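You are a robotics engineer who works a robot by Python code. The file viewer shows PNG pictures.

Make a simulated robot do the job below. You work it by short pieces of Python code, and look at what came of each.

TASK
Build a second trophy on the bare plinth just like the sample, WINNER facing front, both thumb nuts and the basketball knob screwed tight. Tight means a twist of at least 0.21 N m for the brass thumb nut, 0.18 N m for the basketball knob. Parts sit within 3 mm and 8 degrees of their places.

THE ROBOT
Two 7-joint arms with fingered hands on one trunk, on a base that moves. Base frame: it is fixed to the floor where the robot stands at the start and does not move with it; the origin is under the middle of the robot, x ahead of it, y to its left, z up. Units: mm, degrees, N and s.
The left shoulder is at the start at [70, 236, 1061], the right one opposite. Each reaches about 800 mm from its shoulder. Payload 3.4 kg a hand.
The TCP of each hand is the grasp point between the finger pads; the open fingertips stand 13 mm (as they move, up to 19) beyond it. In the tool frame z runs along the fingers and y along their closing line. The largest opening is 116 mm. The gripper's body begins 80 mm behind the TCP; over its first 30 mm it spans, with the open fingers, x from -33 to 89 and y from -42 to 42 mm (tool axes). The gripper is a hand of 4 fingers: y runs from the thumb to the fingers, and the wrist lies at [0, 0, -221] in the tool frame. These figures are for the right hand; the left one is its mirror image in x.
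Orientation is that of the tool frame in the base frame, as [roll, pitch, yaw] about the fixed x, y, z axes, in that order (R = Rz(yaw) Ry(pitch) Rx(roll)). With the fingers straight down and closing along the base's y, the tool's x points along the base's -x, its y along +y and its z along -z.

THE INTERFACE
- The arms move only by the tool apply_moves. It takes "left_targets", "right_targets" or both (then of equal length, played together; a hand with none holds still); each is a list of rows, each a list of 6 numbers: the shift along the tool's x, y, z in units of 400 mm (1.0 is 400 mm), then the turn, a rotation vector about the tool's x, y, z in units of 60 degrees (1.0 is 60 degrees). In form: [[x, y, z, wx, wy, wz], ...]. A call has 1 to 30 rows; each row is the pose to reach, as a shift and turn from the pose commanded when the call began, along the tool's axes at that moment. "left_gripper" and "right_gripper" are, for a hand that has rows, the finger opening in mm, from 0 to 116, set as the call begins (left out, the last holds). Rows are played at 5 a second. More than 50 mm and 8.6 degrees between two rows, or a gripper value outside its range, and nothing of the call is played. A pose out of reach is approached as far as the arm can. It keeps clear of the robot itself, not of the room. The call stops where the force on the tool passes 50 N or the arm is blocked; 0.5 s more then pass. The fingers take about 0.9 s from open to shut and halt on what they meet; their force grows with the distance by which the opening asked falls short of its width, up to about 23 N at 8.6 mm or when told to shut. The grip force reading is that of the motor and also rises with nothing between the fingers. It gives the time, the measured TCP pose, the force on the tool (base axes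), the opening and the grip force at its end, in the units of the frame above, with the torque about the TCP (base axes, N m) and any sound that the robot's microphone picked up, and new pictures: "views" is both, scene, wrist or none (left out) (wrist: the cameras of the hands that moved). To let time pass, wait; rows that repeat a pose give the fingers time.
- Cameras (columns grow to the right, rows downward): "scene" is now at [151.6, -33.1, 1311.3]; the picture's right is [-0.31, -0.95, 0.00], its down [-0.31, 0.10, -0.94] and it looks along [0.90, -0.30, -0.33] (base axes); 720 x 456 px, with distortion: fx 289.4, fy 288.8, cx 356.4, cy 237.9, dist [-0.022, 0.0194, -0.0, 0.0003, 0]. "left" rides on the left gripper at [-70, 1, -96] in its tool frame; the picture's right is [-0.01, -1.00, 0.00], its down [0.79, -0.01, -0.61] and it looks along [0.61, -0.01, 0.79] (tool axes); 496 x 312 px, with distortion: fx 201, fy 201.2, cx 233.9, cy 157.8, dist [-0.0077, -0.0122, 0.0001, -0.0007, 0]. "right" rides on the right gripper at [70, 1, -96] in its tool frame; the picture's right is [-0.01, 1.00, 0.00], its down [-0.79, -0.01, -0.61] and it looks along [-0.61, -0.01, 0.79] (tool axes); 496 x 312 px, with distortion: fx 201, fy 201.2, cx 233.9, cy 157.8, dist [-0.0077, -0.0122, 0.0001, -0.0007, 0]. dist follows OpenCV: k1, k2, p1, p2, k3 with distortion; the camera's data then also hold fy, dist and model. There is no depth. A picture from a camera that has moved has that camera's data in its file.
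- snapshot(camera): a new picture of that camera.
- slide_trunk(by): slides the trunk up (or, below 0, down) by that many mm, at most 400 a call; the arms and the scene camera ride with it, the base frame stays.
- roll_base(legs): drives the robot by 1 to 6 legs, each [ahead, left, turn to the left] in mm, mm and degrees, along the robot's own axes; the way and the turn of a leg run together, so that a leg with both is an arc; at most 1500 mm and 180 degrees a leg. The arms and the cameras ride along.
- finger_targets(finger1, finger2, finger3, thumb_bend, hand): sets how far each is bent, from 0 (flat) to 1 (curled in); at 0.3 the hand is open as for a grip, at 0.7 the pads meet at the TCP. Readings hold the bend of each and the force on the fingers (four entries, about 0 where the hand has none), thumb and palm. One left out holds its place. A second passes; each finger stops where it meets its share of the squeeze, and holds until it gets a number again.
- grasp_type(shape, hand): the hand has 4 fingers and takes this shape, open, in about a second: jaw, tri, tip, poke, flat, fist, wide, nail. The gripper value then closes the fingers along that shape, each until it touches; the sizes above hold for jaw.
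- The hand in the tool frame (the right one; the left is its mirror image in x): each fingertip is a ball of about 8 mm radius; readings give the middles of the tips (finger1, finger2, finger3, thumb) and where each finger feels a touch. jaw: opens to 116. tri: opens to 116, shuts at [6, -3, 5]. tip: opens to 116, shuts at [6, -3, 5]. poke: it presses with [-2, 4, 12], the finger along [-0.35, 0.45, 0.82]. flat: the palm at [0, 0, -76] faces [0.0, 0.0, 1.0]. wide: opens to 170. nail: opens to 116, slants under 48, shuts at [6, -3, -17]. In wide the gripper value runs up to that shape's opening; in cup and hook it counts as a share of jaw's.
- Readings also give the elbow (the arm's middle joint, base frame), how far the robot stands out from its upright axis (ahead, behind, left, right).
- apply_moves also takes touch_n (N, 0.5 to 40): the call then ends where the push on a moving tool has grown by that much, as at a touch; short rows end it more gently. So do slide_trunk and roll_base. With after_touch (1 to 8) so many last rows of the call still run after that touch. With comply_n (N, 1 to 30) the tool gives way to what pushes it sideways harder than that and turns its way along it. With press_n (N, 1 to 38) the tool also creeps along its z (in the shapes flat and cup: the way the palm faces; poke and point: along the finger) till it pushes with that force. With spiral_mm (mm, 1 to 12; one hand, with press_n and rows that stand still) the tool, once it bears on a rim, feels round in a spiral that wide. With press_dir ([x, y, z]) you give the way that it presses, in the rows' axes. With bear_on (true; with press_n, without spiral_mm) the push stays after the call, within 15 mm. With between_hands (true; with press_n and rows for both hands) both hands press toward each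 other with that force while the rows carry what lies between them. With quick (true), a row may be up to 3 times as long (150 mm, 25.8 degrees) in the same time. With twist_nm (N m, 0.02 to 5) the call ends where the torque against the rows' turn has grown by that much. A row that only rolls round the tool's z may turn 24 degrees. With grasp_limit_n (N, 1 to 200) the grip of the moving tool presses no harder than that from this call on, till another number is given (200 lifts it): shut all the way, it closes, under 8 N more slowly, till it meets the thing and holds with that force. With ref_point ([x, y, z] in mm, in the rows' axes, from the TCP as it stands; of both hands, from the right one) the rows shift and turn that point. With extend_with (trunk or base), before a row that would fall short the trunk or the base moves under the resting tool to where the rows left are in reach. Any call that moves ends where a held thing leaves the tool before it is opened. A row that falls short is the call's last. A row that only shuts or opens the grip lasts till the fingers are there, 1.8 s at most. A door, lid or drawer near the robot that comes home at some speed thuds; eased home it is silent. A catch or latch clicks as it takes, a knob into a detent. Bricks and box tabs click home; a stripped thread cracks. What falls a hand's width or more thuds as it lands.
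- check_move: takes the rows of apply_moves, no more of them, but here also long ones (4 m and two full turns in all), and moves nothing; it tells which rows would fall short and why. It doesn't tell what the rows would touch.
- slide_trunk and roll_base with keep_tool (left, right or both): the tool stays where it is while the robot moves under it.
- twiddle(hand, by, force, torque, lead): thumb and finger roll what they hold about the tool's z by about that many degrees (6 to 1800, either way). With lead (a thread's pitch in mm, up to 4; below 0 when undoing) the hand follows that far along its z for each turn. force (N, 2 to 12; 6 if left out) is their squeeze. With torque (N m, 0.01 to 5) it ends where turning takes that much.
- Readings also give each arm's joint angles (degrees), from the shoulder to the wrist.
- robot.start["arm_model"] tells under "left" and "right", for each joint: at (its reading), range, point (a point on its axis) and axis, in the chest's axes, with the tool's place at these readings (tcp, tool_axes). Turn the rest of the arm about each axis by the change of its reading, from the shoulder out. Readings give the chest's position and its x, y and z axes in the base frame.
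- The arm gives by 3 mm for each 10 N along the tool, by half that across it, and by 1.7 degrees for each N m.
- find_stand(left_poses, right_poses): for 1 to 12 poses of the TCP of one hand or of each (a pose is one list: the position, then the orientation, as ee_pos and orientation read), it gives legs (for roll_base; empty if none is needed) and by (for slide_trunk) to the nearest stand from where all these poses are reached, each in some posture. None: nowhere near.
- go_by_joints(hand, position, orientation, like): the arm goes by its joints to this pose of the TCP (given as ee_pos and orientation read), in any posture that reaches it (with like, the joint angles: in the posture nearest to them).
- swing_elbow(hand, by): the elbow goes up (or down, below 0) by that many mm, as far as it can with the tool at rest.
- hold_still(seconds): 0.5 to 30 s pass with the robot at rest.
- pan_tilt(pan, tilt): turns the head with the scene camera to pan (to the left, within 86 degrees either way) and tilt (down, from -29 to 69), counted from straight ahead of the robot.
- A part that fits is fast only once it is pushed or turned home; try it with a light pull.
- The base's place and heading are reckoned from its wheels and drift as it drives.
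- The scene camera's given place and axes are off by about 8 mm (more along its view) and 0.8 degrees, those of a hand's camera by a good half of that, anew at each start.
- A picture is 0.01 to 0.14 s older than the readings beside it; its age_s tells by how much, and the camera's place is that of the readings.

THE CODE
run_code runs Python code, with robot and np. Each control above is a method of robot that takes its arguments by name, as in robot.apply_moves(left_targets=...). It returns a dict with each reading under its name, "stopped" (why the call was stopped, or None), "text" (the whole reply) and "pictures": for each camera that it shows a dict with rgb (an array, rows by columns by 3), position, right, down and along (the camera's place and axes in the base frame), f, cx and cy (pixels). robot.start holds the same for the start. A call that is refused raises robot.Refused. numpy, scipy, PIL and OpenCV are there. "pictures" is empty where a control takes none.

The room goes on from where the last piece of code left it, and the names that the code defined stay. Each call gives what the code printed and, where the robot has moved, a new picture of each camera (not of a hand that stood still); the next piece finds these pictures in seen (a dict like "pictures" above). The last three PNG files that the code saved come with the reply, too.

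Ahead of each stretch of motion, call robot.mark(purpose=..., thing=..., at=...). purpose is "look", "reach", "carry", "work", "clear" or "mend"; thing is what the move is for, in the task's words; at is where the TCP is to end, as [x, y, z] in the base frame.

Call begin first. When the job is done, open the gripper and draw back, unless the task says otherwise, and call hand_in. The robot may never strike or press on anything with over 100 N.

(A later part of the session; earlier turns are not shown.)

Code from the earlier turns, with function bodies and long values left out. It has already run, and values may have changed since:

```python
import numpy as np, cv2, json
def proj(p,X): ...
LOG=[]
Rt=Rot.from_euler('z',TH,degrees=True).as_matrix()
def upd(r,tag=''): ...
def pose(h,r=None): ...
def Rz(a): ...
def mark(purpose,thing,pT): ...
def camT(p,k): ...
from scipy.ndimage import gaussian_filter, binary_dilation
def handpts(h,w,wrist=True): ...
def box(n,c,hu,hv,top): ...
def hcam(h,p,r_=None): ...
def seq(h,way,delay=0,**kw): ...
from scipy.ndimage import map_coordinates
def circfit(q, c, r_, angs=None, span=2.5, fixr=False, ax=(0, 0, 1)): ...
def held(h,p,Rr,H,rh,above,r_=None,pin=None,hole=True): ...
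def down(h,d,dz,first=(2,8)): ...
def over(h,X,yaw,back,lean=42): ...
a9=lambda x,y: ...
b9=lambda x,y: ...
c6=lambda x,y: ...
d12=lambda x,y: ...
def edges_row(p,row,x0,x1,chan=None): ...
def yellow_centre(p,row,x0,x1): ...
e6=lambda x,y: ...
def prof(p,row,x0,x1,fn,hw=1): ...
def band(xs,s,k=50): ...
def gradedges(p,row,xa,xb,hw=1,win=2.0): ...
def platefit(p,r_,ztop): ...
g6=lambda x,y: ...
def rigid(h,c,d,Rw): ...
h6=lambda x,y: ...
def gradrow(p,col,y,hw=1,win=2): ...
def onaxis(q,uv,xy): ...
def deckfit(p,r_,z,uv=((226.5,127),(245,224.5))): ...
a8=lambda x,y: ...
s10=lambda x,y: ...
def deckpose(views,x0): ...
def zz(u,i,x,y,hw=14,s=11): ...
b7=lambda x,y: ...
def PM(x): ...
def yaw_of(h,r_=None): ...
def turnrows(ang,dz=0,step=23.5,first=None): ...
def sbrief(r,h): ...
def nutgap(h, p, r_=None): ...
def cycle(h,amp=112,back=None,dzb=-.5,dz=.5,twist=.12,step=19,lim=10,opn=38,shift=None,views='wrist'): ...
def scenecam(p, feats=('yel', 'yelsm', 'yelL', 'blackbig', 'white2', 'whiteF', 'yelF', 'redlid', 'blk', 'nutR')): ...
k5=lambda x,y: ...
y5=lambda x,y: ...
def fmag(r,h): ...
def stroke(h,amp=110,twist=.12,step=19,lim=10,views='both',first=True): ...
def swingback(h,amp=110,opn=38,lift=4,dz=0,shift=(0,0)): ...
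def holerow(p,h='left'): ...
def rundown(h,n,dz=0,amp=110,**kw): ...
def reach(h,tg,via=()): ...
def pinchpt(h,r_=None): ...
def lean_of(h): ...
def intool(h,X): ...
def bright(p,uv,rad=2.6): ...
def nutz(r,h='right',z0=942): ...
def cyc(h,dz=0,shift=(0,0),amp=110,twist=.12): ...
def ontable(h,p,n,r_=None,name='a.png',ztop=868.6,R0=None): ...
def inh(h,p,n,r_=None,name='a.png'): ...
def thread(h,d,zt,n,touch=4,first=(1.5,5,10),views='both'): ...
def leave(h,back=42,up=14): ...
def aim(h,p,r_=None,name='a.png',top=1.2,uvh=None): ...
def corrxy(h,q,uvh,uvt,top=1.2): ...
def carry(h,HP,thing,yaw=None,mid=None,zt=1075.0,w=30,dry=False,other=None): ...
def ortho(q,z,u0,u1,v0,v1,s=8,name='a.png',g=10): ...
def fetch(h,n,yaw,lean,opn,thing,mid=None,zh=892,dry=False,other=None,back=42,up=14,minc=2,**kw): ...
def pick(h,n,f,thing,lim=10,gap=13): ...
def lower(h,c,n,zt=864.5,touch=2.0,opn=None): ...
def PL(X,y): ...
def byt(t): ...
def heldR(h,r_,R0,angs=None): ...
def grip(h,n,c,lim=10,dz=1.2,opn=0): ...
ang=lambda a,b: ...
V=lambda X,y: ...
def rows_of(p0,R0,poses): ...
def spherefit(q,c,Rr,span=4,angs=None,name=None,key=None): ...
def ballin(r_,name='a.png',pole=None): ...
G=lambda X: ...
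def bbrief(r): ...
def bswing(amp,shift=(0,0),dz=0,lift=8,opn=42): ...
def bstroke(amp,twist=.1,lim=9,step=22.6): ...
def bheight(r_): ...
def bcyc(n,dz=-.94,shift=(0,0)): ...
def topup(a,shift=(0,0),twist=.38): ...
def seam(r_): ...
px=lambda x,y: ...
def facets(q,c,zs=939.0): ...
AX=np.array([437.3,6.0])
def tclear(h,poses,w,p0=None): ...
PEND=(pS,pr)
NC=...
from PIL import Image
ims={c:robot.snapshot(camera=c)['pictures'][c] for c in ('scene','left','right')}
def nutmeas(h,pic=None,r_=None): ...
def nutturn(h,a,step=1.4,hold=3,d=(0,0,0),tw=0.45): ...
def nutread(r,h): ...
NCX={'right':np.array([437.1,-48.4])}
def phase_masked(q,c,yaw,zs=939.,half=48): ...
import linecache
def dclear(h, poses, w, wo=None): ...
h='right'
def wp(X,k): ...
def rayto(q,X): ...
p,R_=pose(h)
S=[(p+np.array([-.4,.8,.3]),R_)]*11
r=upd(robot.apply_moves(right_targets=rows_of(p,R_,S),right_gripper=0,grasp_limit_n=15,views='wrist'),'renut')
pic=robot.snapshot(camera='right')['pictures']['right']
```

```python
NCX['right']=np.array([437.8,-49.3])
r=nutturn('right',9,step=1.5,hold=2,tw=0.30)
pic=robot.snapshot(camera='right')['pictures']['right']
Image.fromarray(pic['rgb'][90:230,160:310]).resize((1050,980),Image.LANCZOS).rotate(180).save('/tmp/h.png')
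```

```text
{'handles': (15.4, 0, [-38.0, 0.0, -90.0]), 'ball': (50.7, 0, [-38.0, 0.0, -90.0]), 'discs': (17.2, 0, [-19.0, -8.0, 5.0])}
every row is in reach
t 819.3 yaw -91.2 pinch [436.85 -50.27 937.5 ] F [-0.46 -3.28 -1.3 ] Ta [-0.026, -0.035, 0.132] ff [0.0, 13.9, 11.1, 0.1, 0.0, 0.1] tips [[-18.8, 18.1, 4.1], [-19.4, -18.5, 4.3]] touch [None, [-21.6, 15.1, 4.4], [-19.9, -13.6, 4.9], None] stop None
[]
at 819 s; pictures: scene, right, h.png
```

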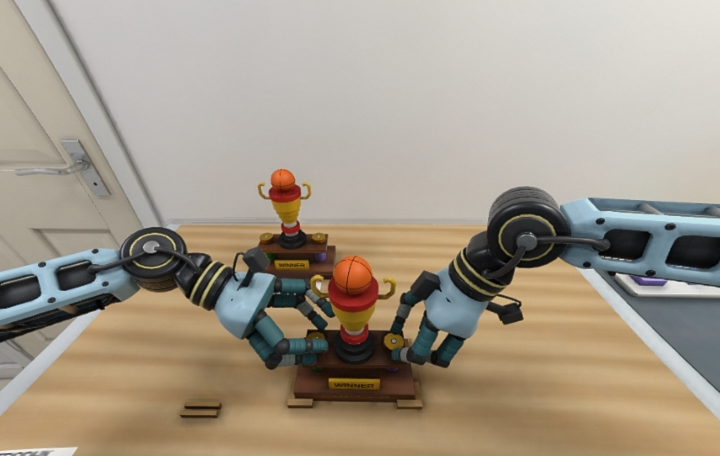

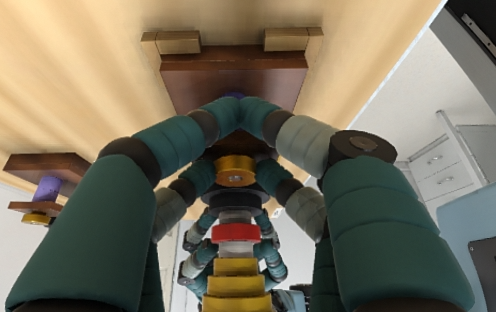

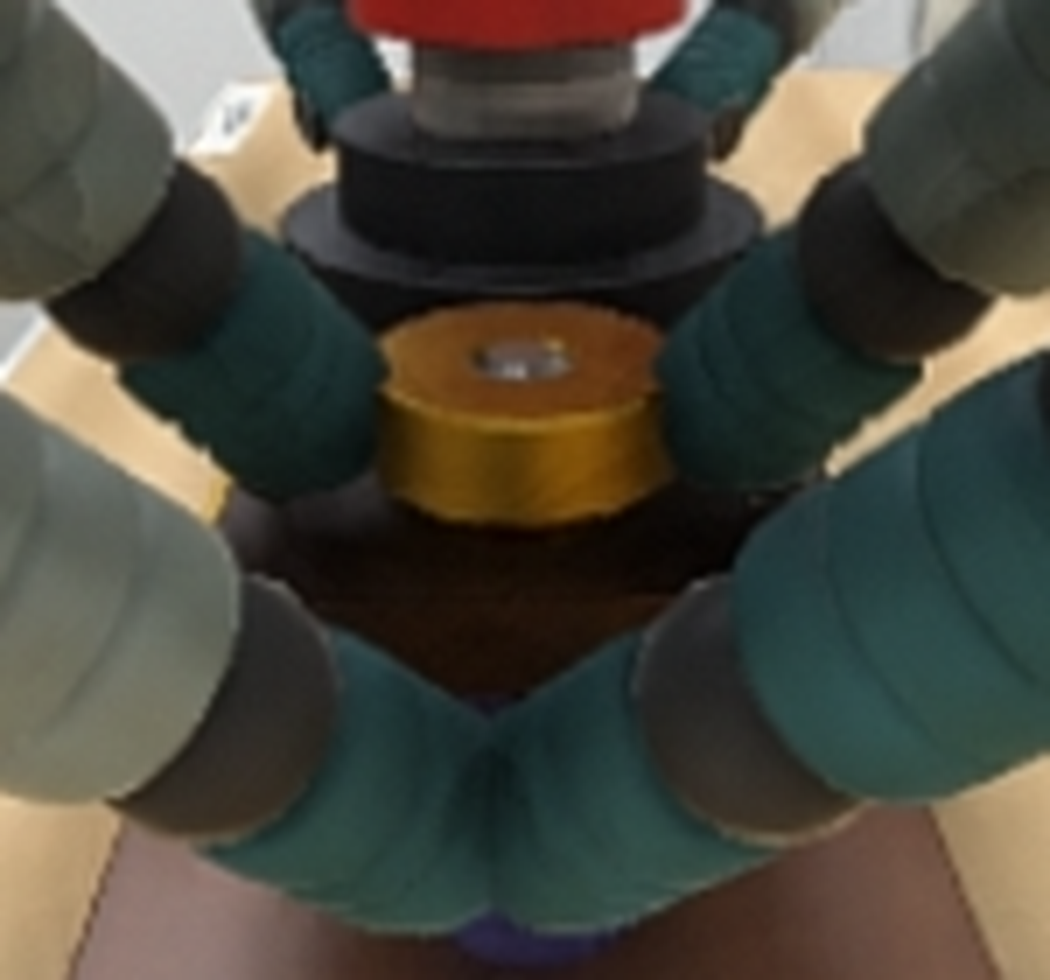

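```python
NCX['right']=np.array([437.2,-49.8])
r=nutturn('right',11,step=1.6,hold=2,d=(0,-0.3,0),tw=0.23)
pic=robot.snapshot(camera='right')['pictures']['right']
Image.fromarray(pic['rgb'][90:230,160:310]).resize((1050,980),Image.LANCZOS).rotate(180).save('/tmp/h.png')
```

```text
{'handles': (15.5, 0, [-38.0, 0.0, -90.0]), 'ball': (50.8, 6, [-38.0, 0.0, -90.0]), 'discs': (17.2, 6, [-19.0, 8.0, 5.0])}
every row is in reach
t 821.3 yaw -102.3 pinch [436.11 -51.02 938.6 ] F [-0.4  -2.61 -1.3 ] Ta [-0.043, -0.048, 0.163] ff [0.0, 13.5, 12.6, 0.1, 0.1, 0.0] tips [[-18.8, 18.1, 4.1], [-19.4, -18.5, 4.3]] touch [None, [-18.9, 13.1, 3.4], [-18.7, -12.9, 5.6], None] stop None
[]
at 821 s; pictures: scene, right, h.png
```

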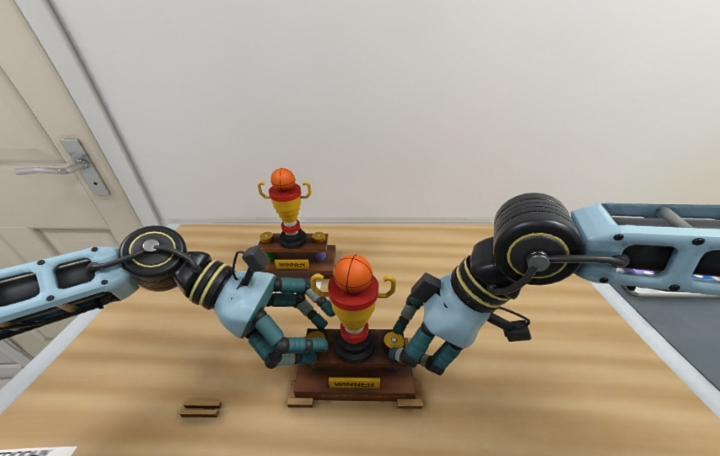

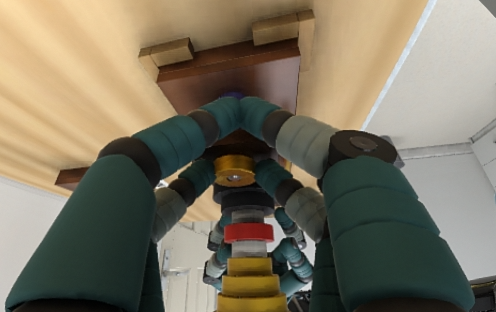

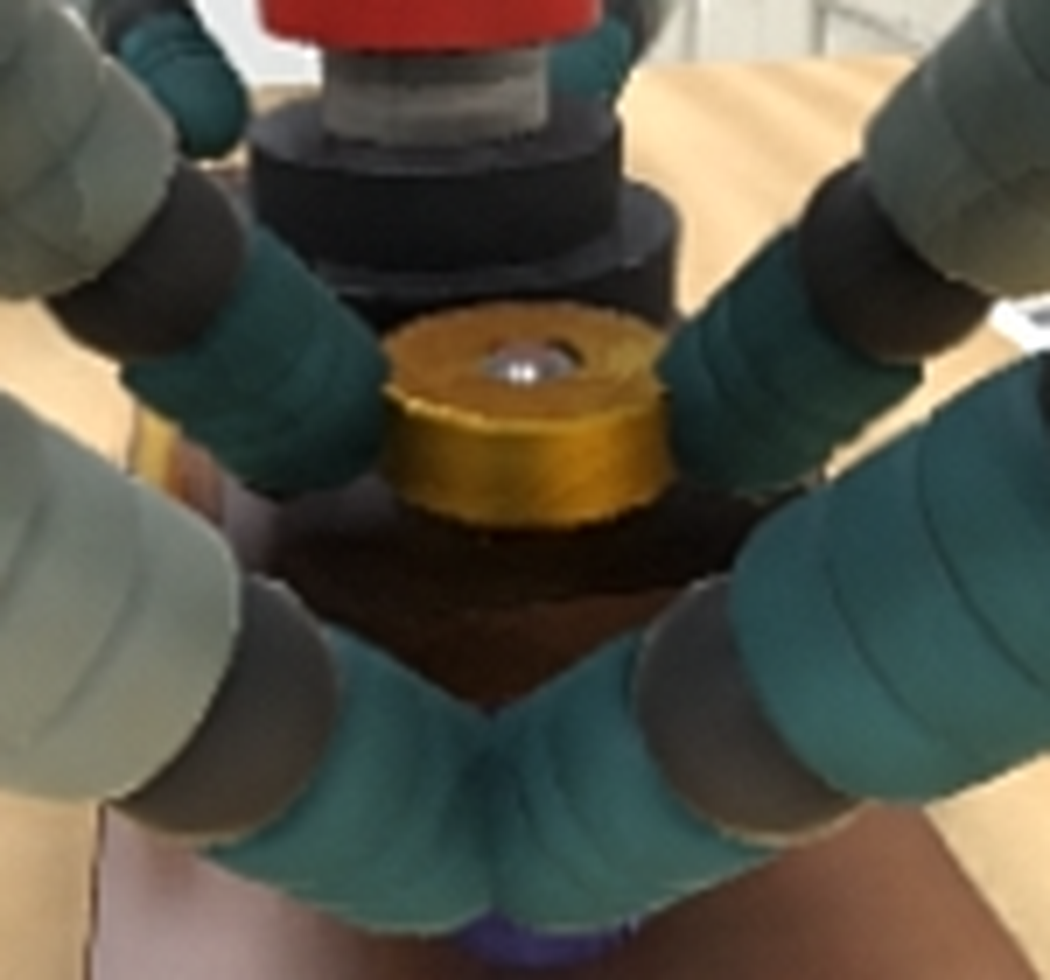

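```python
W=Image.new('RGB',(1800,1200)); i=0
for t in (809.4,817.6,819.3,821.3):
    r_=[r for tg,r in LOG if abs(r.get('time_s',0)-t)<.06 and 'right' in r['pictures']][0]
    qq=hcam('right',r_['pictures']['right'],r_); y=yaw_of('right',r_)
    c,rr,e=circfit(qq,np.r_[pinchpt('right',r_)[:2]+[0,1 if t>810 else -4],942.5],13.7,angs=np.r_[y+180+np.arange(-55,56,5)],span=2.5,fixr=True)
    print(t,'yaw %.1f'%y,c,phase_masked(qq,c,y,zs=942.5,half=55),phase_masked(qq,c,y,zs=933.6,half=55)[0])
    W.paste(Image.fromarray(qq['rgb'][148:192,202:268]).resize((900,600),Image.BICUBIC).rotate(180),(900*(i%2),600*(i//2))); i+=1
W.save('/tmp/h.png')
print(r['text'])
```

```text
code232:8: RuntimeWarning: invalid value encountered in scalar divide
  g=np.clip(-np.gradient(pr_[:,0]+pr_[:,1]-2*pr_[:,2],s),0,None); ww=np.clip(g-.5*g.max(),0,None); rad.append((ww*s).sum()/ww.sum())
809.4 yaw -82.4 [436.35 -49.3  942.5 ] [(np.float64(nan), np.float64(nan)), (np.float64(3.2), np.float64(0.1))] (np.float64(3.7), np.float64(0.13))
817.6 yaw -82.4 [439.33 -47.36 942.5 ] [(np.float64(nan), np.float64(nan)), (np.float64(14.8), np.float64(0.02))] (np.float64(16.6), np.float64(0.1))
819.3 yaw -91.2 [437.32 -53.21 942.5 ] [(np.float64(nan), np.float64(nan)), (np.float64(2.5), np.float64(0.1))] (np.float64(29.6), np.float64(0.07))
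821.3 yaw -102.3 [437.11 -51.38 942.5 ] [(np.float64(nan), np.float64(nan)), (np.float64(4.9), np.float64(0.08))] (np.float64(1.7), np.float64(0.08))
time_s: 821.3
left_ee_pos: [725.9, -62.6, 958.3]
left_orientation: [179.9, 61.8, 60.7]
left_wrist_force: [0.0, 0.7, -0.7]
left_mean force: [-0.07, -0.12, 0.15]
left_ft_torque: [-0.04, -0.01, -0.02]
left_width: 38.5
left_grasp_force: 0.1
left_shape: jaw
left_bend: [0.57, 0.57, 0.57, 0.57]
left_finger forces: [0.0, 0.1, 0.1, 0.1, 0.0, 0.0]
left_fingertips: [[-19.4, 26.8, 3.7], [19.1, 27.2, 5.3], [18.4, -26.8, 4.2], [-18.7, -26.6, 5.8]]
left_joint angles: [97.2, 65.3, -99.4, 118.3, -33.0, 49.6, -159.5]
left_elbow: [707.6, 390.0, 1083.2]
right_ee_pos: [677.1, -179.2, 935.2]
right_orientation: [179.9, 24.7, -123.2]
right_wrist_force: [-1.3, -2.3, -1.3]
right_mean force: [-1.79, -3.09, -1.13]
right_ft_torque: [-0.07, -0.02, 0.16]
right_width: 4.1
right_grasp_force: 15.1
right_shape: jaw
right_bend: [0.7, 0.63, 0.63, 0.7]
right_finger forces: [0.0, 13.5, 12.6, 0.1, 0.1, 0.0]
right_fingertips: [[19.9, 7.3, 4.2], [-18.8, 18.1, 4.1], [-19.4, -18.5, 4.3], [19.2, -2.7, 4.3]]
right_touch: [-, [-18.9, 13.1, 3.4], [-18.7, -12.9, 5.6], -]
right_joint angles: [127.0, 50.9, -115.4, 127.0, -64.8, 56.0, 79.8]
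right_elbow: [406.3, -463.5, 1175.0]
right joints allow a turn about the tool's z of: [110.0, -250.0]
trunk travel left (down, up): [-579.0, 361.0]
robot x, y, heading: [342.9, 22.9, -20.8]
stands out: [470.0, 263.0, 540.0, 503.0]
chest position: [344.8, 21.9, 1070.7]
chest axes: [[0.9344, -0.3562, -0.0022], [0.3562, 0.9344, 0.0004], [0.002, -0.0012, 1.0]]
head pan, tilt: [0.0, 36.1]
at 821 s; pictures: h.png
```

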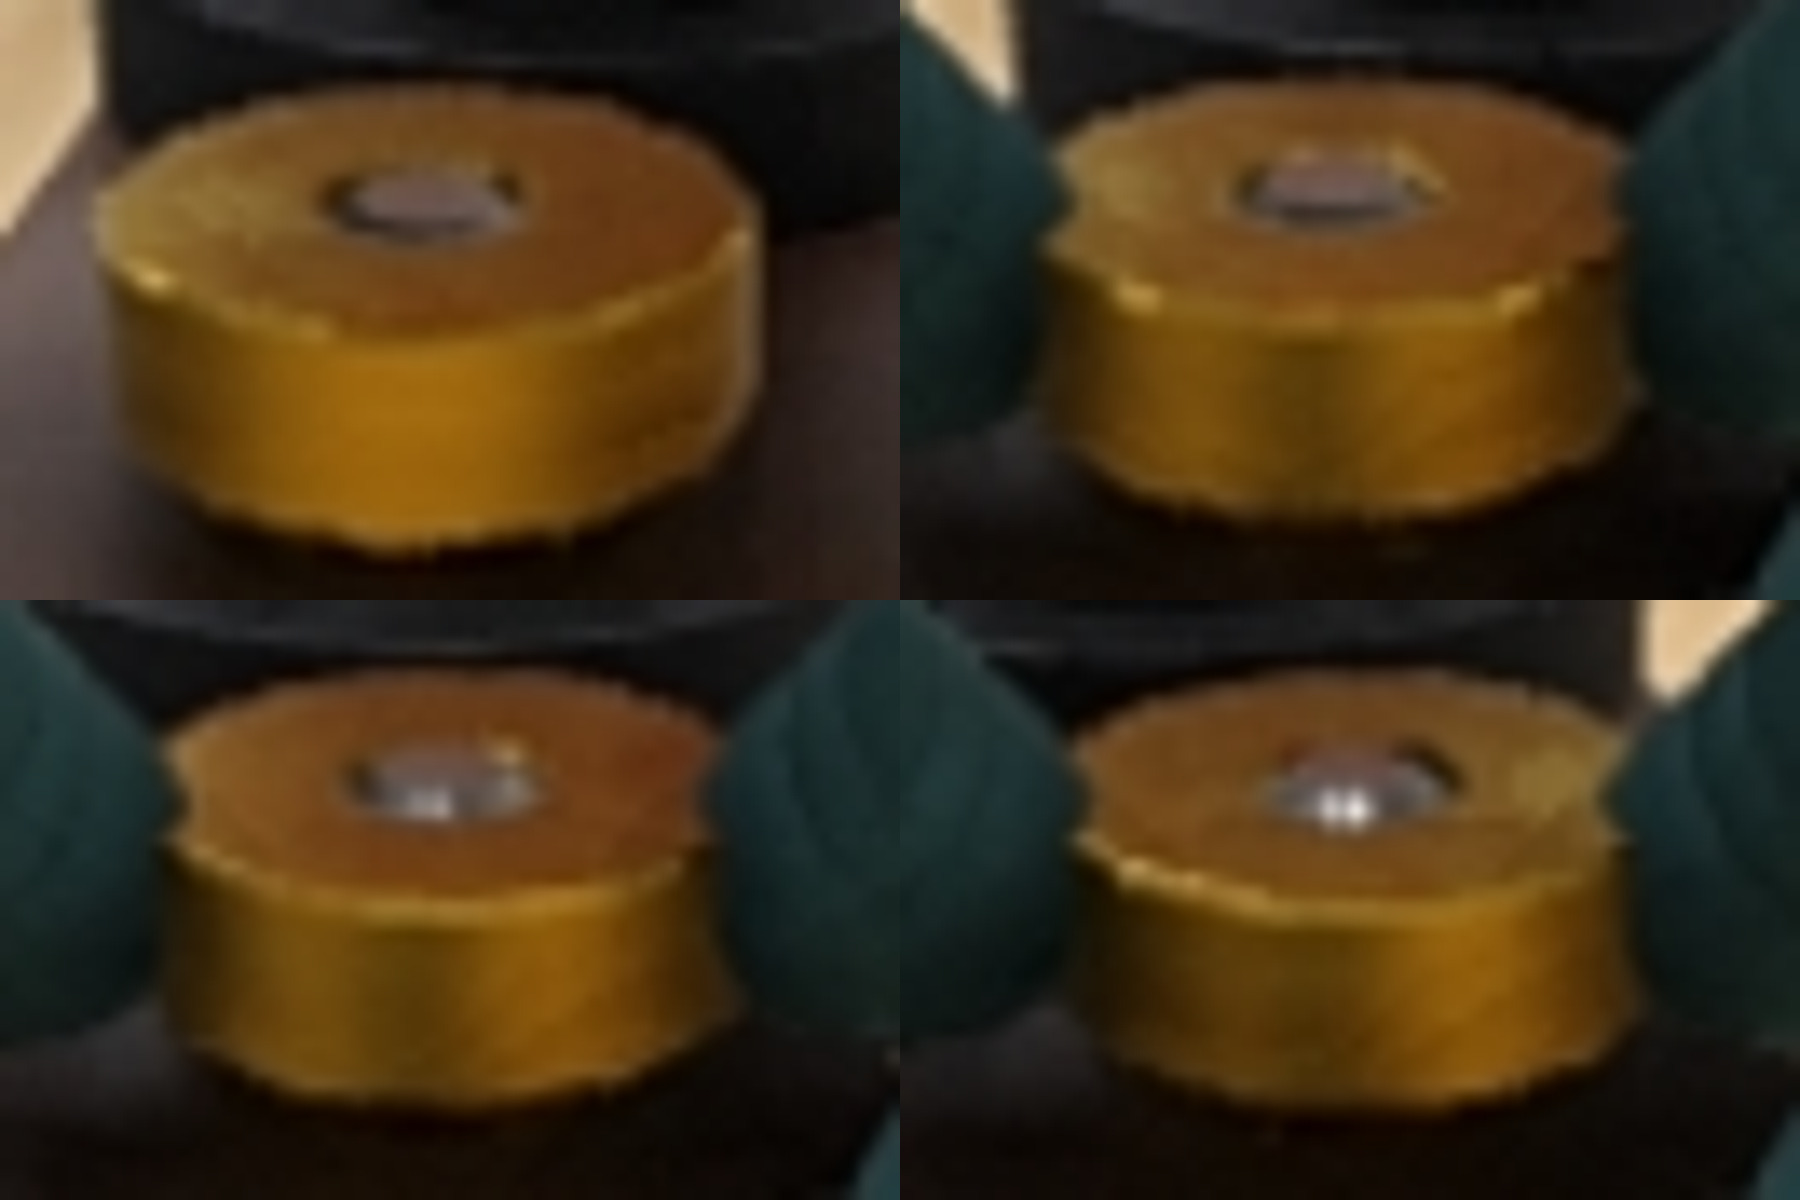

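```python
h='right'; c=pinchpt(h); c[:2]=[436.6,-50.4]
angs=[0,.8,2,3.5,5,6.5,8,9.2,10,10,10]
S=[rigid(h,c,[0,-0.4*a/10,0],Rz(-a)) for a in angs]
print(tclear(h,S,0)); tx=robot.check_move(right_targets=rows_of(*pose(h),S))['text'].split('\n')[0]; print(tx)
if tx.startswith('every row'):
    mark('mend','brass thumb nut',S[-1][0])
    r=upd(robot.apply_moves(right_targets=rows_of(*pose(h),S),right_gripper=0,grasp_limit_n=17.5,twist_nm=0.24,views='wrist'),'renut'); nutread(r,h); print(r['right_grasp_force'],r['right_mean force'])
    pic=robot.snapshot(camera='right')['pictures']['right']
    Image.fromarray(pic['rgb'][90:230,160:310]).resize((1050,980),Image.LANCZOS).rotate(180).save('/tmp/h.png')
```

```text
{'handles': (16.1, 2, [-38.0, 0.0, -90.0]), 'ball': (50.4, 8, [-38.0, 0.0, -90.0]), 'discs': (16.8, 10, [-19.0, 8.0, 5.0])}
every row is in reach
t 823.6 yaw -112.0 pinch [437.76 -49.01 938.8 ] F [ 0.38  0.68 -1.5 ] Ta [-0.01, -0.049, 0.182] ff [0.0, 15.2, 15.6, 0.0, 0.1, 0.0] tips [[-18.8, 18.1, 4.1], [-19.4, -18.5, 4.3]] touch [None, [-19.0, 13.1, 3.9], [-17.5, -13.6, 3.7], None] stop None
[]
17.7 [-0.13, 0.24, -1.61]
at 824 s; pictures: scene, right, h.png
```

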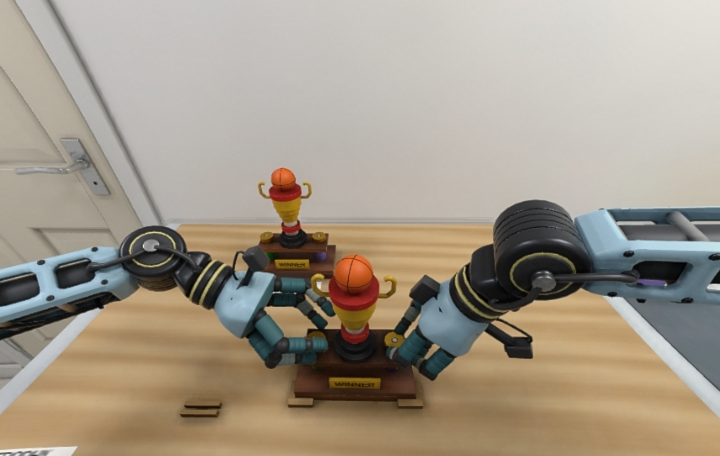

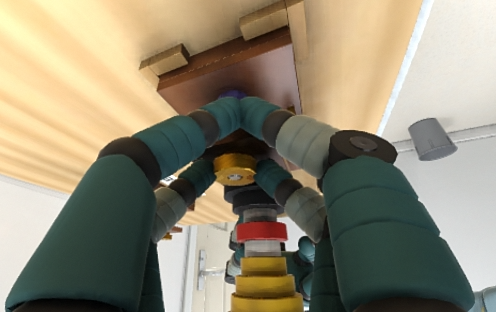

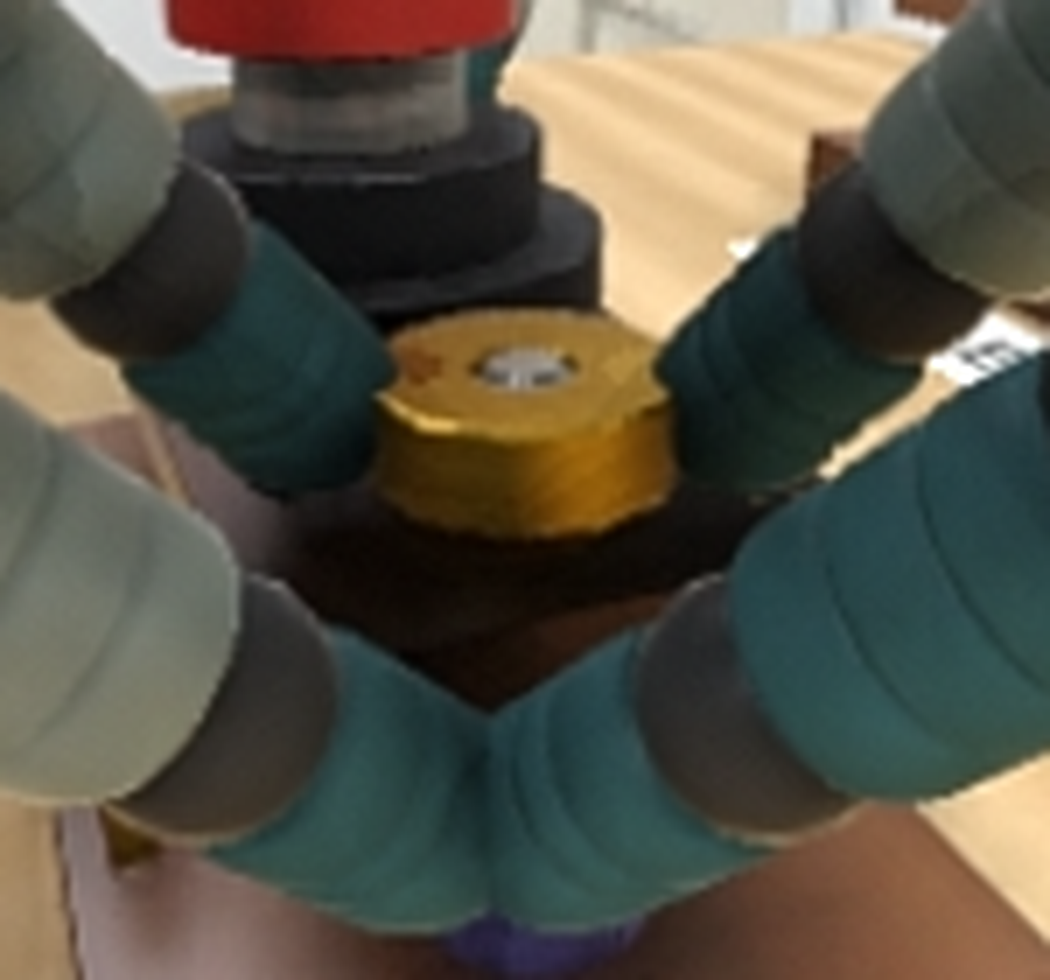

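```python
from scipy.optimize import least_squares
def edges_side(q,c,y,z,a0,half):
    img=gaussian_filter(q['rgb'].astype(float),(.45,.45,0)); lin=(img/255)**2.2; G=lin[...,0]+lin[...,1]-1.2*lin[...,2]
    P=[]
    for a in np.radians(a0+np.arange(-half,half+.1,2)):
        uv=proj(q,np.array([np.r_[c[:2],z]+13.6*np.array([np.cos(a),np.sin(a),0]),np.r_[c[:2],z]+14.6*np.array([np.cos(a),np.sin(a),0])]))
        sg=np.sign(uv[1,1]-uv[0,1]); s=np.linspace(-2.5,2.5,51)
        v=map_coordinates(G,[uv[0,1]+sg*s,np.full(51,uv[0,0])],order=3,mode='nearest')
        g=np.clip(-np.gradient(v,s),0,None)
        if g.max()<=0 or g.argmax() in (0,50): continue
        w=np.clip(g-.4*g.max(),0,None)*(np.abs(s-s[g.argmax()])<1.6); P.append([uv[0,0],uv[0,1]+sg*(w*s).sum()/w.sum()])
    return np.array(P)
def back(q,uv,z,c):
    out=[]
    for p_ in uv:
        out.append(least_squares(lambda x:proj(q,np.array([[x[0],x[1],z]]))[0]-p_,c[:2]).x)
    return np.array(out)
def polyfit12(XY,c):
    res=[]
    for ph in np.arange(0,30,1.):
        def f(x):
            d=XY-x[:2]; a=(np.degrees(np.arctan2(d[:,1],d[:,0]))-ph)%30-15; return np.hypot(*d.T)*np.cos(np.radians(a))-x[2]
        s=least_squares(f,np.r_[c[:2],13.4],loss='soft_l1',f_scale=.15); res.append(np.sqrt(np.mean(s.fun**2)))
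    res=np.array(res); return int(res.argmin()),round(res.min(),3),round(res.max(),3)
def sidephase(qq,y,c):
    o=[]
    for z,a0,half in ((942.5,y+180,48),(933.6,y,52)):
        cc=np.array(c[:2],float)
        for it in range(2):
            XY=back(qq,edges_side(qq,cc,y,z,a0,half),z,cc); cc=least_squares(lambda x:np.hypot(*(XY-x).T)-13.6,cc,loss='soft_l1',f_scale=.2).x
        o.append((polyfit12(XY,cc),cc.round(1).tolist()))
    return o
for t in (808.0,809.4,817.6,819.3,821.3,823.6):
    r_=[r for tg,r in LOG if abs(r.get('time_s',0)-t)<.06 and 'right' in r['pictures']][0]
    qq=hcam('right',r_['pictures']['right'],r_); y=yaw_of('right',r_)
    c0=np.array([436.6,-49.0]) if t<810 else pinchpt('right',r_)[:2]+[0,-0.5]
    print(t,'yaw %.1f'%y,'if following: %.1f'%((3.5+y+82.4)%30),sidephase(qq,y,c0))
```

```text
808.0 yaw -82.5 if following: 3.5 [((1, np.float64(0.16), np.float64(0.28)), [436.7, -50.0]), ((2, np.float64(0.108), np.float64(0.266)), [436.5, -48.5])]
809.4 yaw -82.4 if following: 3.5 [((4, np.float64(0.162), np.float64(0.303)), [436.6, -50.3]), ((3, np.float64(0.135), np.float64(0.28)), [436.2, -47.9])]
817.6 yaw -82.4 if following: 3.5 [((0, np.float64(0.209), np.float64(0.285)), [438.7, -55.1]), ((29, np.float64(0.166), np.float64(0.266)), [438.1, -51.2])]
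819.3 yaw -91.2 if following: 24.7 [((7, np.float64(0.198), np.float64(0.307)), [437.2, -54.1]), ((6, np.float64(0.181), np.float64(0.343)), [437.0, -50.2])]
821.3 yaw -102.3 if following: 13.6 [((3, np.float64(0.215), np.float64(0.323)), [436.9, -52.3]), ((1, np.float64(0.147), np.float64(0.307)), [437.2, -49.5])]
823.6 yaw -112.0 if following: 3.9 [((26, np.float64(0.384), np.float64(0.492)), [437.4, -51.1]), ((1, np.float64(0.162), np.float64(0.297)), [438.4, -48.7])]
at 824 s; pictures: none, as the robot has not moved
```

```python
for tg,r_ in LOG:
    t=r_.get('time_s',0)
    if 'left_ee_pos' not in r_: continue
    h_='left' if 100<t<282 else 'right' if 300<t<450 else None
    if h_ is None or h_ not in r_['pictures']: continue
    if (h_=='left' and t<225) or (h_=='right' and t<385): continue
    qq=hcam(h_,r_['pictures'][h_],r_); y=yaw_of(h_,r_)
    try:
        c0=pinchpt(h_,r_)[:2] if r_[h_+'_grasp_force']>3 else NC[h_][:2]
        c,rr,e=circfit(qq,np.r_[c0,942.5],13.7,angs=np.r_[y+180+np.arange(-55,56,5),y+np.arange(-55,56,5)],span=3.5,fixr=True)
        print(t,h_,'yaw %.1f (mod30 %.1f)'%(y,y%30),'gf',r_[h_+'_grasp_force'],c[:2].round(1),[(a[0][0],float(a[0][1]),float(a[0][2])) for a in sidephase(qq,y,c)])
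    except Exception as ex: print(t,'fail',str(ex)[:50])
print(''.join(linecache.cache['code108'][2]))
```

```text
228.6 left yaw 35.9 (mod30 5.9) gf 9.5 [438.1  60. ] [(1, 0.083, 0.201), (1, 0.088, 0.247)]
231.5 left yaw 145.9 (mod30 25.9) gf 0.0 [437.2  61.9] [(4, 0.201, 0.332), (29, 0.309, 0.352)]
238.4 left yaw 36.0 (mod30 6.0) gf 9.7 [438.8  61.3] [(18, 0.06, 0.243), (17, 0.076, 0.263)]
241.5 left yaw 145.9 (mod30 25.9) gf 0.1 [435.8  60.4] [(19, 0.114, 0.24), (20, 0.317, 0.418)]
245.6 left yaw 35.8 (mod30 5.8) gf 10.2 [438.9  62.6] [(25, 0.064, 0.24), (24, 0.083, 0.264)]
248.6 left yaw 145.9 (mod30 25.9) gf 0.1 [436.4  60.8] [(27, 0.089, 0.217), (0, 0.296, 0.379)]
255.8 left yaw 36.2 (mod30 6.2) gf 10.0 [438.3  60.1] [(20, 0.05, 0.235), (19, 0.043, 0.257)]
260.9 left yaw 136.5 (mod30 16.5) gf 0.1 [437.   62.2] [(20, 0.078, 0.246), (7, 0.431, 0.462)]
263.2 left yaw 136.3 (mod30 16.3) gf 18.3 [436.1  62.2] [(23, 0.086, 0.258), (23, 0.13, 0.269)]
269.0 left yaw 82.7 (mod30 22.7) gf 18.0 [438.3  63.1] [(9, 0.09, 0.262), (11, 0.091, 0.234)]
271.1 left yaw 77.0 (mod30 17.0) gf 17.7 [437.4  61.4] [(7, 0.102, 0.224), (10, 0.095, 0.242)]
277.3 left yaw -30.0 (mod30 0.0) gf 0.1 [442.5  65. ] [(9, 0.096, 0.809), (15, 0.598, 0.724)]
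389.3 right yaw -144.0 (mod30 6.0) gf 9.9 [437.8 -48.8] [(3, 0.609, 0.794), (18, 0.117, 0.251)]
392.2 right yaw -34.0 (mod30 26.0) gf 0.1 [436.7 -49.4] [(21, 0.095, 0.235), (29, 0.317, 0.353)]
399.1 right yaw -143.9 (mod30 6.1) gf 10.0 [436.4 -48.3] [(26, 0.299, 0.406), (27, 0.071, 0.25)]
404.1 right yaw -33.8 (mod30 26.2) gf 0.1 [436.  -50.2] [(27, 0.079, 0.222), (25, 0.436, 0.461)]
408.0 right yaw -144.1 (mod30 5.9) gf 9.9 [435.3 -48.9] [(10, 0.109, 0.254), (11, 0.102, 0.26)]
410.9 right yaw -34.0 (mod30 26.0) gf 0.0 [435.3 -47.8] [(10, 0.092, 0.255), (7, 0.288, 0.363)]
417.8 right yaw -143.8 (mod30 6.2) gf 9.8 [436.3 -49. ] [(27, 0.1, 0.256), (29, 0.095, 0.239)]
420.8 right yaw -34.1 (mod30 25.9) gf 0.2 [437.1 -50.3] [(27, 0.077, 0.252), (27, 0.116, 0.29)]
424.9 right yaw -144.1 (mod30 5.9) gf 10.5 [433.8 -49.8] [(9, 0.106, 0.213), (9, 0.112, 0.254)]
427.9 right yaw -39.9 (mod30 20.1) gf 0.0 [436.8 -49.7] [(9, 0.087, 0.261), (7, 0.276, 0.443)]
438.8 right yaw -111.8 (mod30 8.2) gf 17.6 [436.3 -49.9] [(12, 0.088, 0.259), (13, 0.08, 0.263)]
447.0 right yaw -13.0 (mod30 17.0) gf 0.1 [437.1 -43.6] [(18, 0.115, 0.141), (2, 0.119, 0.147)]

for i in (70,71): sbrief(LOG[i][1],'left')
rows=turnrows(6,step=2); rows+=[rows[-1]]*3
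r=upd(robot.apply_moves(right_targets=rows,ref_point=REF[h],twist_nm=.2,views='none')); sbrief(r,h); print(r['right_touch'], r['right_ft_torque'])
at 824 s; pictures: none, as the robot has not moved
```

```python
h='right'; c=pinchpt(h); c[:2]=[437.4,-49.4]
angs=[0,0,0,0,1.5,3.2,4.5,4.5,4.5,4.5]
S=[rigid(h,c,[0,-0.3*a/4.5,0],Rz(-a)) for a in angs]
Hp=handpts(h,-4); Hp=Hp[Hp[:,0]>0]; X_=S[-1][0]+Hp[:,:3]@S[-1][1].T; e=np.abs(X_-np.r_[AX,919])-[28.5,72,6.3]; print('deck',(np.linalg.norm(np.maximum(e,0),axis=1)-Hp[:,3]).min().round(1))
print(tclear(h,S,0)); tx=robot.check_move(right_targets=rows_of(*pose(h),S))['text'].split('\n')[0]; print(tx)
if tx.startswith('every row'):
    mark('mend','brass thumb nut',S[-1][0])
    r=upd(robot.apply_moves(right_targets=rows_of(*pose(h),S),right_gripper=0,grasp_limit_n=200,twist_nm=0.13,views='wrist'),'renut'); nutread(r,h); print(r['right_grasp_force'],r['right_mean force'])
    pic=robot.snapshot(camera='right')['pictures']['right']; print(sidephase(hcam(h,pic),yaw_of(h),pinchpt(h)[:2]))
    Image.fromarray(pic['rgb'][90:230,160:310]).resize((1050,980),Image.LANCZOS).rotate(180).save('/tmp/h.png')
```

```text
deck 2.6
{'handles': (13.5, 0, [-38.0, 0.0, -90.0]), 'ball': (48.0, 9, [-38.0, 0.0, -90.0]), 'discs': (14.1, 9, [-19.0, 8.0, 5.0])}
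every row is in reach
t 826.5 yaw -116.7 pinch [436.61 -50.44 938.13] F [-1.25  1.02 -1.  ] Ta [-0.033, -0.004, 0.23] ff [0.0, 22.3, 21.0, 0.1, 0.0, 0.0] tips [[-19.0, 16.6, 4.1], [-19.4, -18.5, 4.3]] touch [None, [-19.1, 13.4, 3.9], [-18.5, -13.3, 4.1], None] stop None
[]
22.9 [0.06, 1.01, -0.82]
[((1, np.float64(1.053), np.float64(1.349)), [439.1, -53.4]), ((2, np.float64(0.166), np.float64(0.247)), [437.0, -50.4])]
at 827 s; pictures: scene, right, h.png
```

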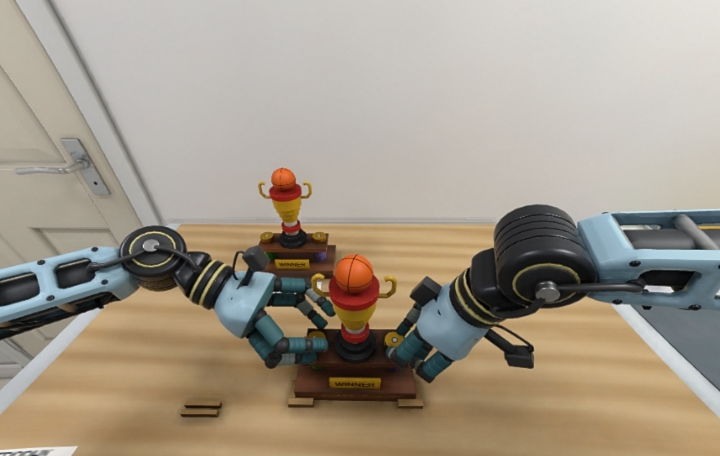

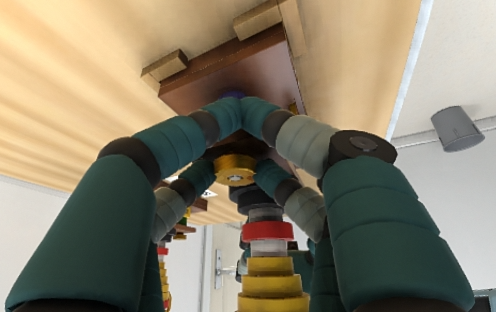

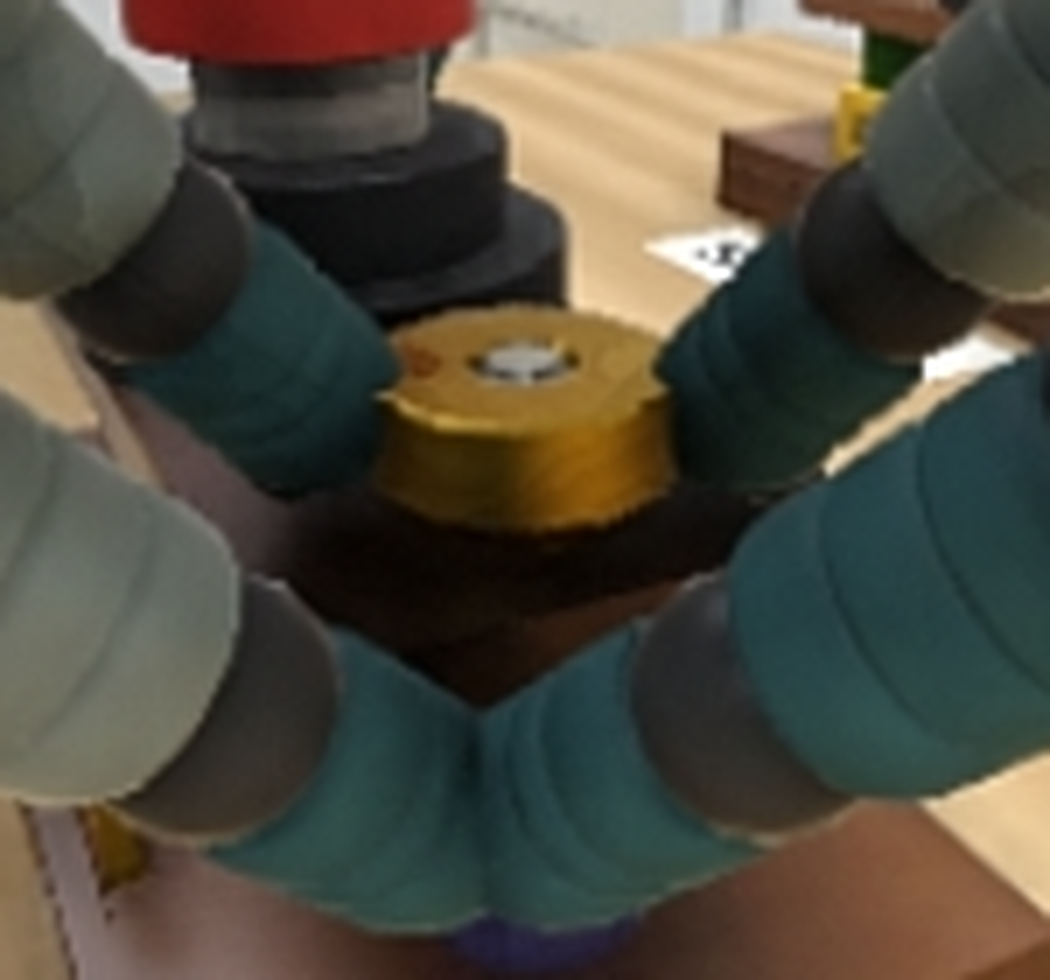

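```python
Ts=[]
for i in range(4):
    r=upd(robot.hold_still(seconds=0.5),'renut'); p,R_=pose(h,r); c=pinchpt(h,r); F=np.array(r['right_mean force'])@Rt; Tq=np.array(r['right_ft_torque'])@Rt
    Ts.append(Tq+np.cross((p-c)/1000,F)); print(r['time_s'],F,Ts[-1].round(3).tolist(),r['right_finger forces'],r['right_touch'])
print(np.mean(Ts,0).round(3).tolist())
# zero of the torque sensor with the hand free, in this posture
for t in (808.0,809.4,809.9,812.0,812.7,817.6):
    r_=[r for tg,r in LOG if abs(r.get('time_s',0)-t)<.06 and 'left_ee_pos' in r][0]; print(t,r_['right_ft_torque'])
```

```text
827.0 [-1.12  1.81 -1.56] [-0.006, 0.008, 0.245] [0.0, 22.1, 21.0, 0.1, 0.0, 0.0] [None, [-18.4, 12.3, 3.7], [-17.6, -13.4, 3.7], None]
827.5 [-1.06  1.21 -2.09] [0.003, -0.029, 0.281] [0.0, 22.2, 20.9, 0.1, 0.1, 0.0] [None, [-19.2, 13.2, 4.3], [-18.0, -13.5, 4.1], None]
828.0 [-1.11  1.41 -1.36] [-0.026, -0.007, 0.279] [0.1, 22.2, 20.9, 0.1, 0.0, 0.1] [None, [-18.7, 13.3, 3.4], [-17.3, -12.7, 4.9], None]
828.5 [-0.92  1.41 -1.47] [-0.042, -0.016, 0.252] [0.1, 22.2, 20.9, 0.0, 0.0, 0.1] [None, [-18.3, 12.6, 3.1], [-18.2, -13.2, 4.0], None]
[-0.018, -0.011, 0.264]
808.0 [-0.01, -0.01, 0.0]
809.4 [-0.01, -0.01, 0.0]
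809.9 [-0.03, 0.01, 0.01]
812.0 [0.01, 0.02, -0.01]
812.7 [0.03, -0.01, 0.0]
817.6 [0.0, 0.0, 0.01]
at 829 s; pictures: scene
```

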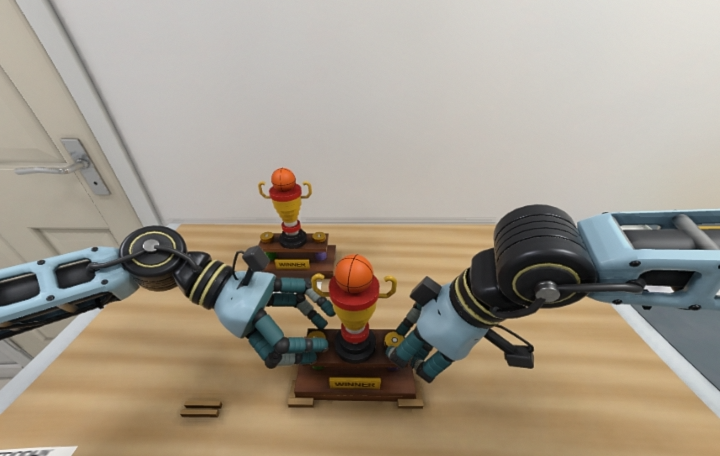

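```python
mark('clear','brass thumb nut',pose('right')[0])
r=upd(robot.finger_targets(finger2=0.55,finger3=0.55,hand='right'),'renut'); nutread(r,'right'); print(r['right_fingertips'],r['right_bend'])
pic=robot.snapshot(camera='right')['pictures']['right']; print(sidephase(hcam('right',pic),yaw_of('right'),pinchpt('right')[:2]))
nutmeas('left')
Image.fromarray(pic['rgb'][90:230,160:310]).resize((1050,980),Image.LANCZOS).rotate(180).save('/tmp/h.png')
```

```text
t 829.5 yaw -117.2 pinch [437.3  -50.85 938.13] F [-0.27 -0.42  0.  ] Ta [0.051, 0.032, -0.011] ff [0.0, 0.1, 0.1, 0.0, 0.0, 0.0] tips [[-18.8, 30.4, 3.9], [-18.4, -29.1, 4.4]] touch None stop None
[]
[[19.9, 7.3, 4.2], [-18.8, 30.4, 3.9], [-18.4, -29.1, 4.4], [18.6, -1.3, 4.3]] [0.71, 0.55, 0.55, 0.7]
[((18, np.float64(1.094), np.float64(1.269)), [439.4, -52.8]), ((1, np.float64(0.163), np.float64(0.342)), [437.1, -50.2])]
left c [438.76  59.07 939.  ] r 13.71 best n 12 phase12 20.7 amp 0.083 pinch [438.6   59.8  938.99]
at 830 s; pictures: scene, right, h.png
```

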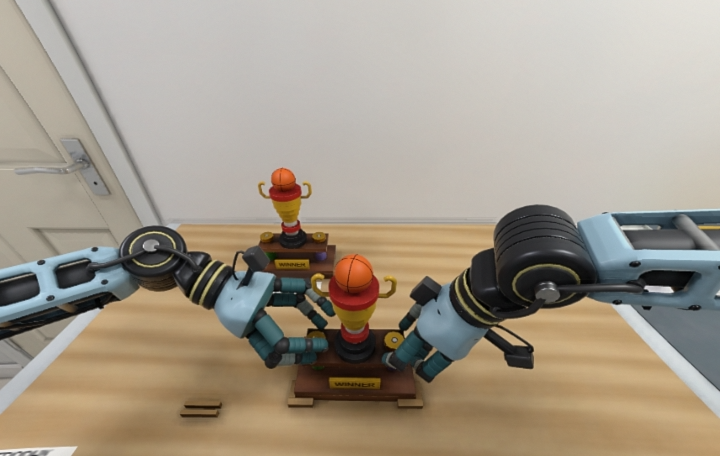

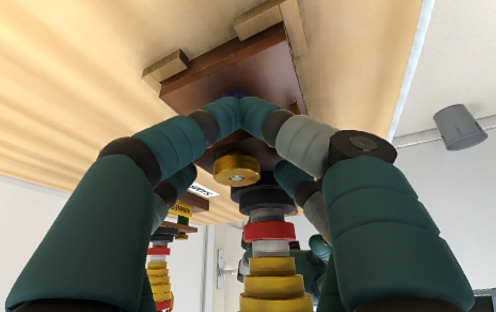

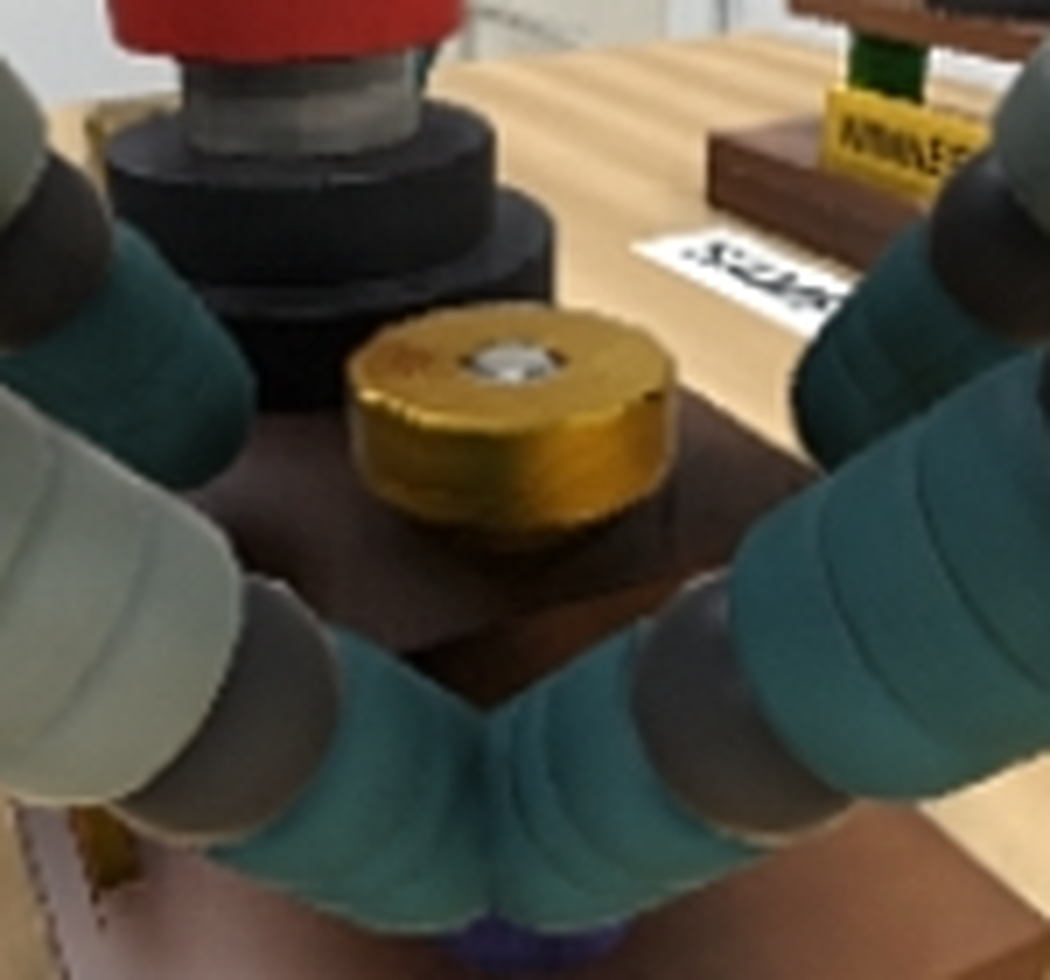

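```python
def seamS(pic):
    q=camT(pic,'S'); s=spherefit(q,np.r_[AX,1066.],21.5,span=4); c=s['atR'](21.5)
    g=gaussian_filter(pic['rgb'].astype(float)[...,0],.4); th=np.radians(np.arange(0,360,1.)); acc=np.zeros(360)
    for el in (25,35,45,55,65,75):
        X=c+21.5*np.c_[np.sin(np.radians(el))*np.cos(th),np.sin(np.radians(el))*np.sin(th),np.full(360,np.cos(np.radians(el)))]
        v=map_coordinates(g,proj(q,X)[:,::-1].T,order=1); vis=((q['position']-X)*(X-c)).sum(1)/21.5/np.linalg.norm(q['position']-X,axis=1)>.4
        acc+=np.clip(gaussian_filter(v,12,mode='wrap')-v,0,None)*vis
    z=(acc*np.exp(4j*th)).sum(); return c.round(1),round(np.degrees(np.angle(z))/4,1)
ps=robot.snapshot(camera='scene')['pictures']['scene']
for n,p_ in (('747',PEND[0]),('751',ims['scene']),('now',ps)):
    try: print(n,seamS(p_))
    except Exception as e: print(n,'fail',e)
W=Image.new('RGB',(1800,600))
W.paste(Image.fromarray(PEND[0]['rgb'][245:325,295:415]).resize((900,600),Image.LANCZOS),(0,0))
W.paste(Image.fromarray(ps['rgb'][245:325,295:415]).resize((900,600),Image.LANCZOS),(900,0)); W.save('/tmp/s.png')
```

```text
747 (array([ 433. ,    5.8, 1069.2]), np.float64(-15.5))
751 (array([ 432.1,    5.9, 1070.3]), np.float64(-14.7))
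now (array([ 433.3,    6.7, 1070. ]), np.float64(-15.3))
at 830 s; pictures: s.png
```

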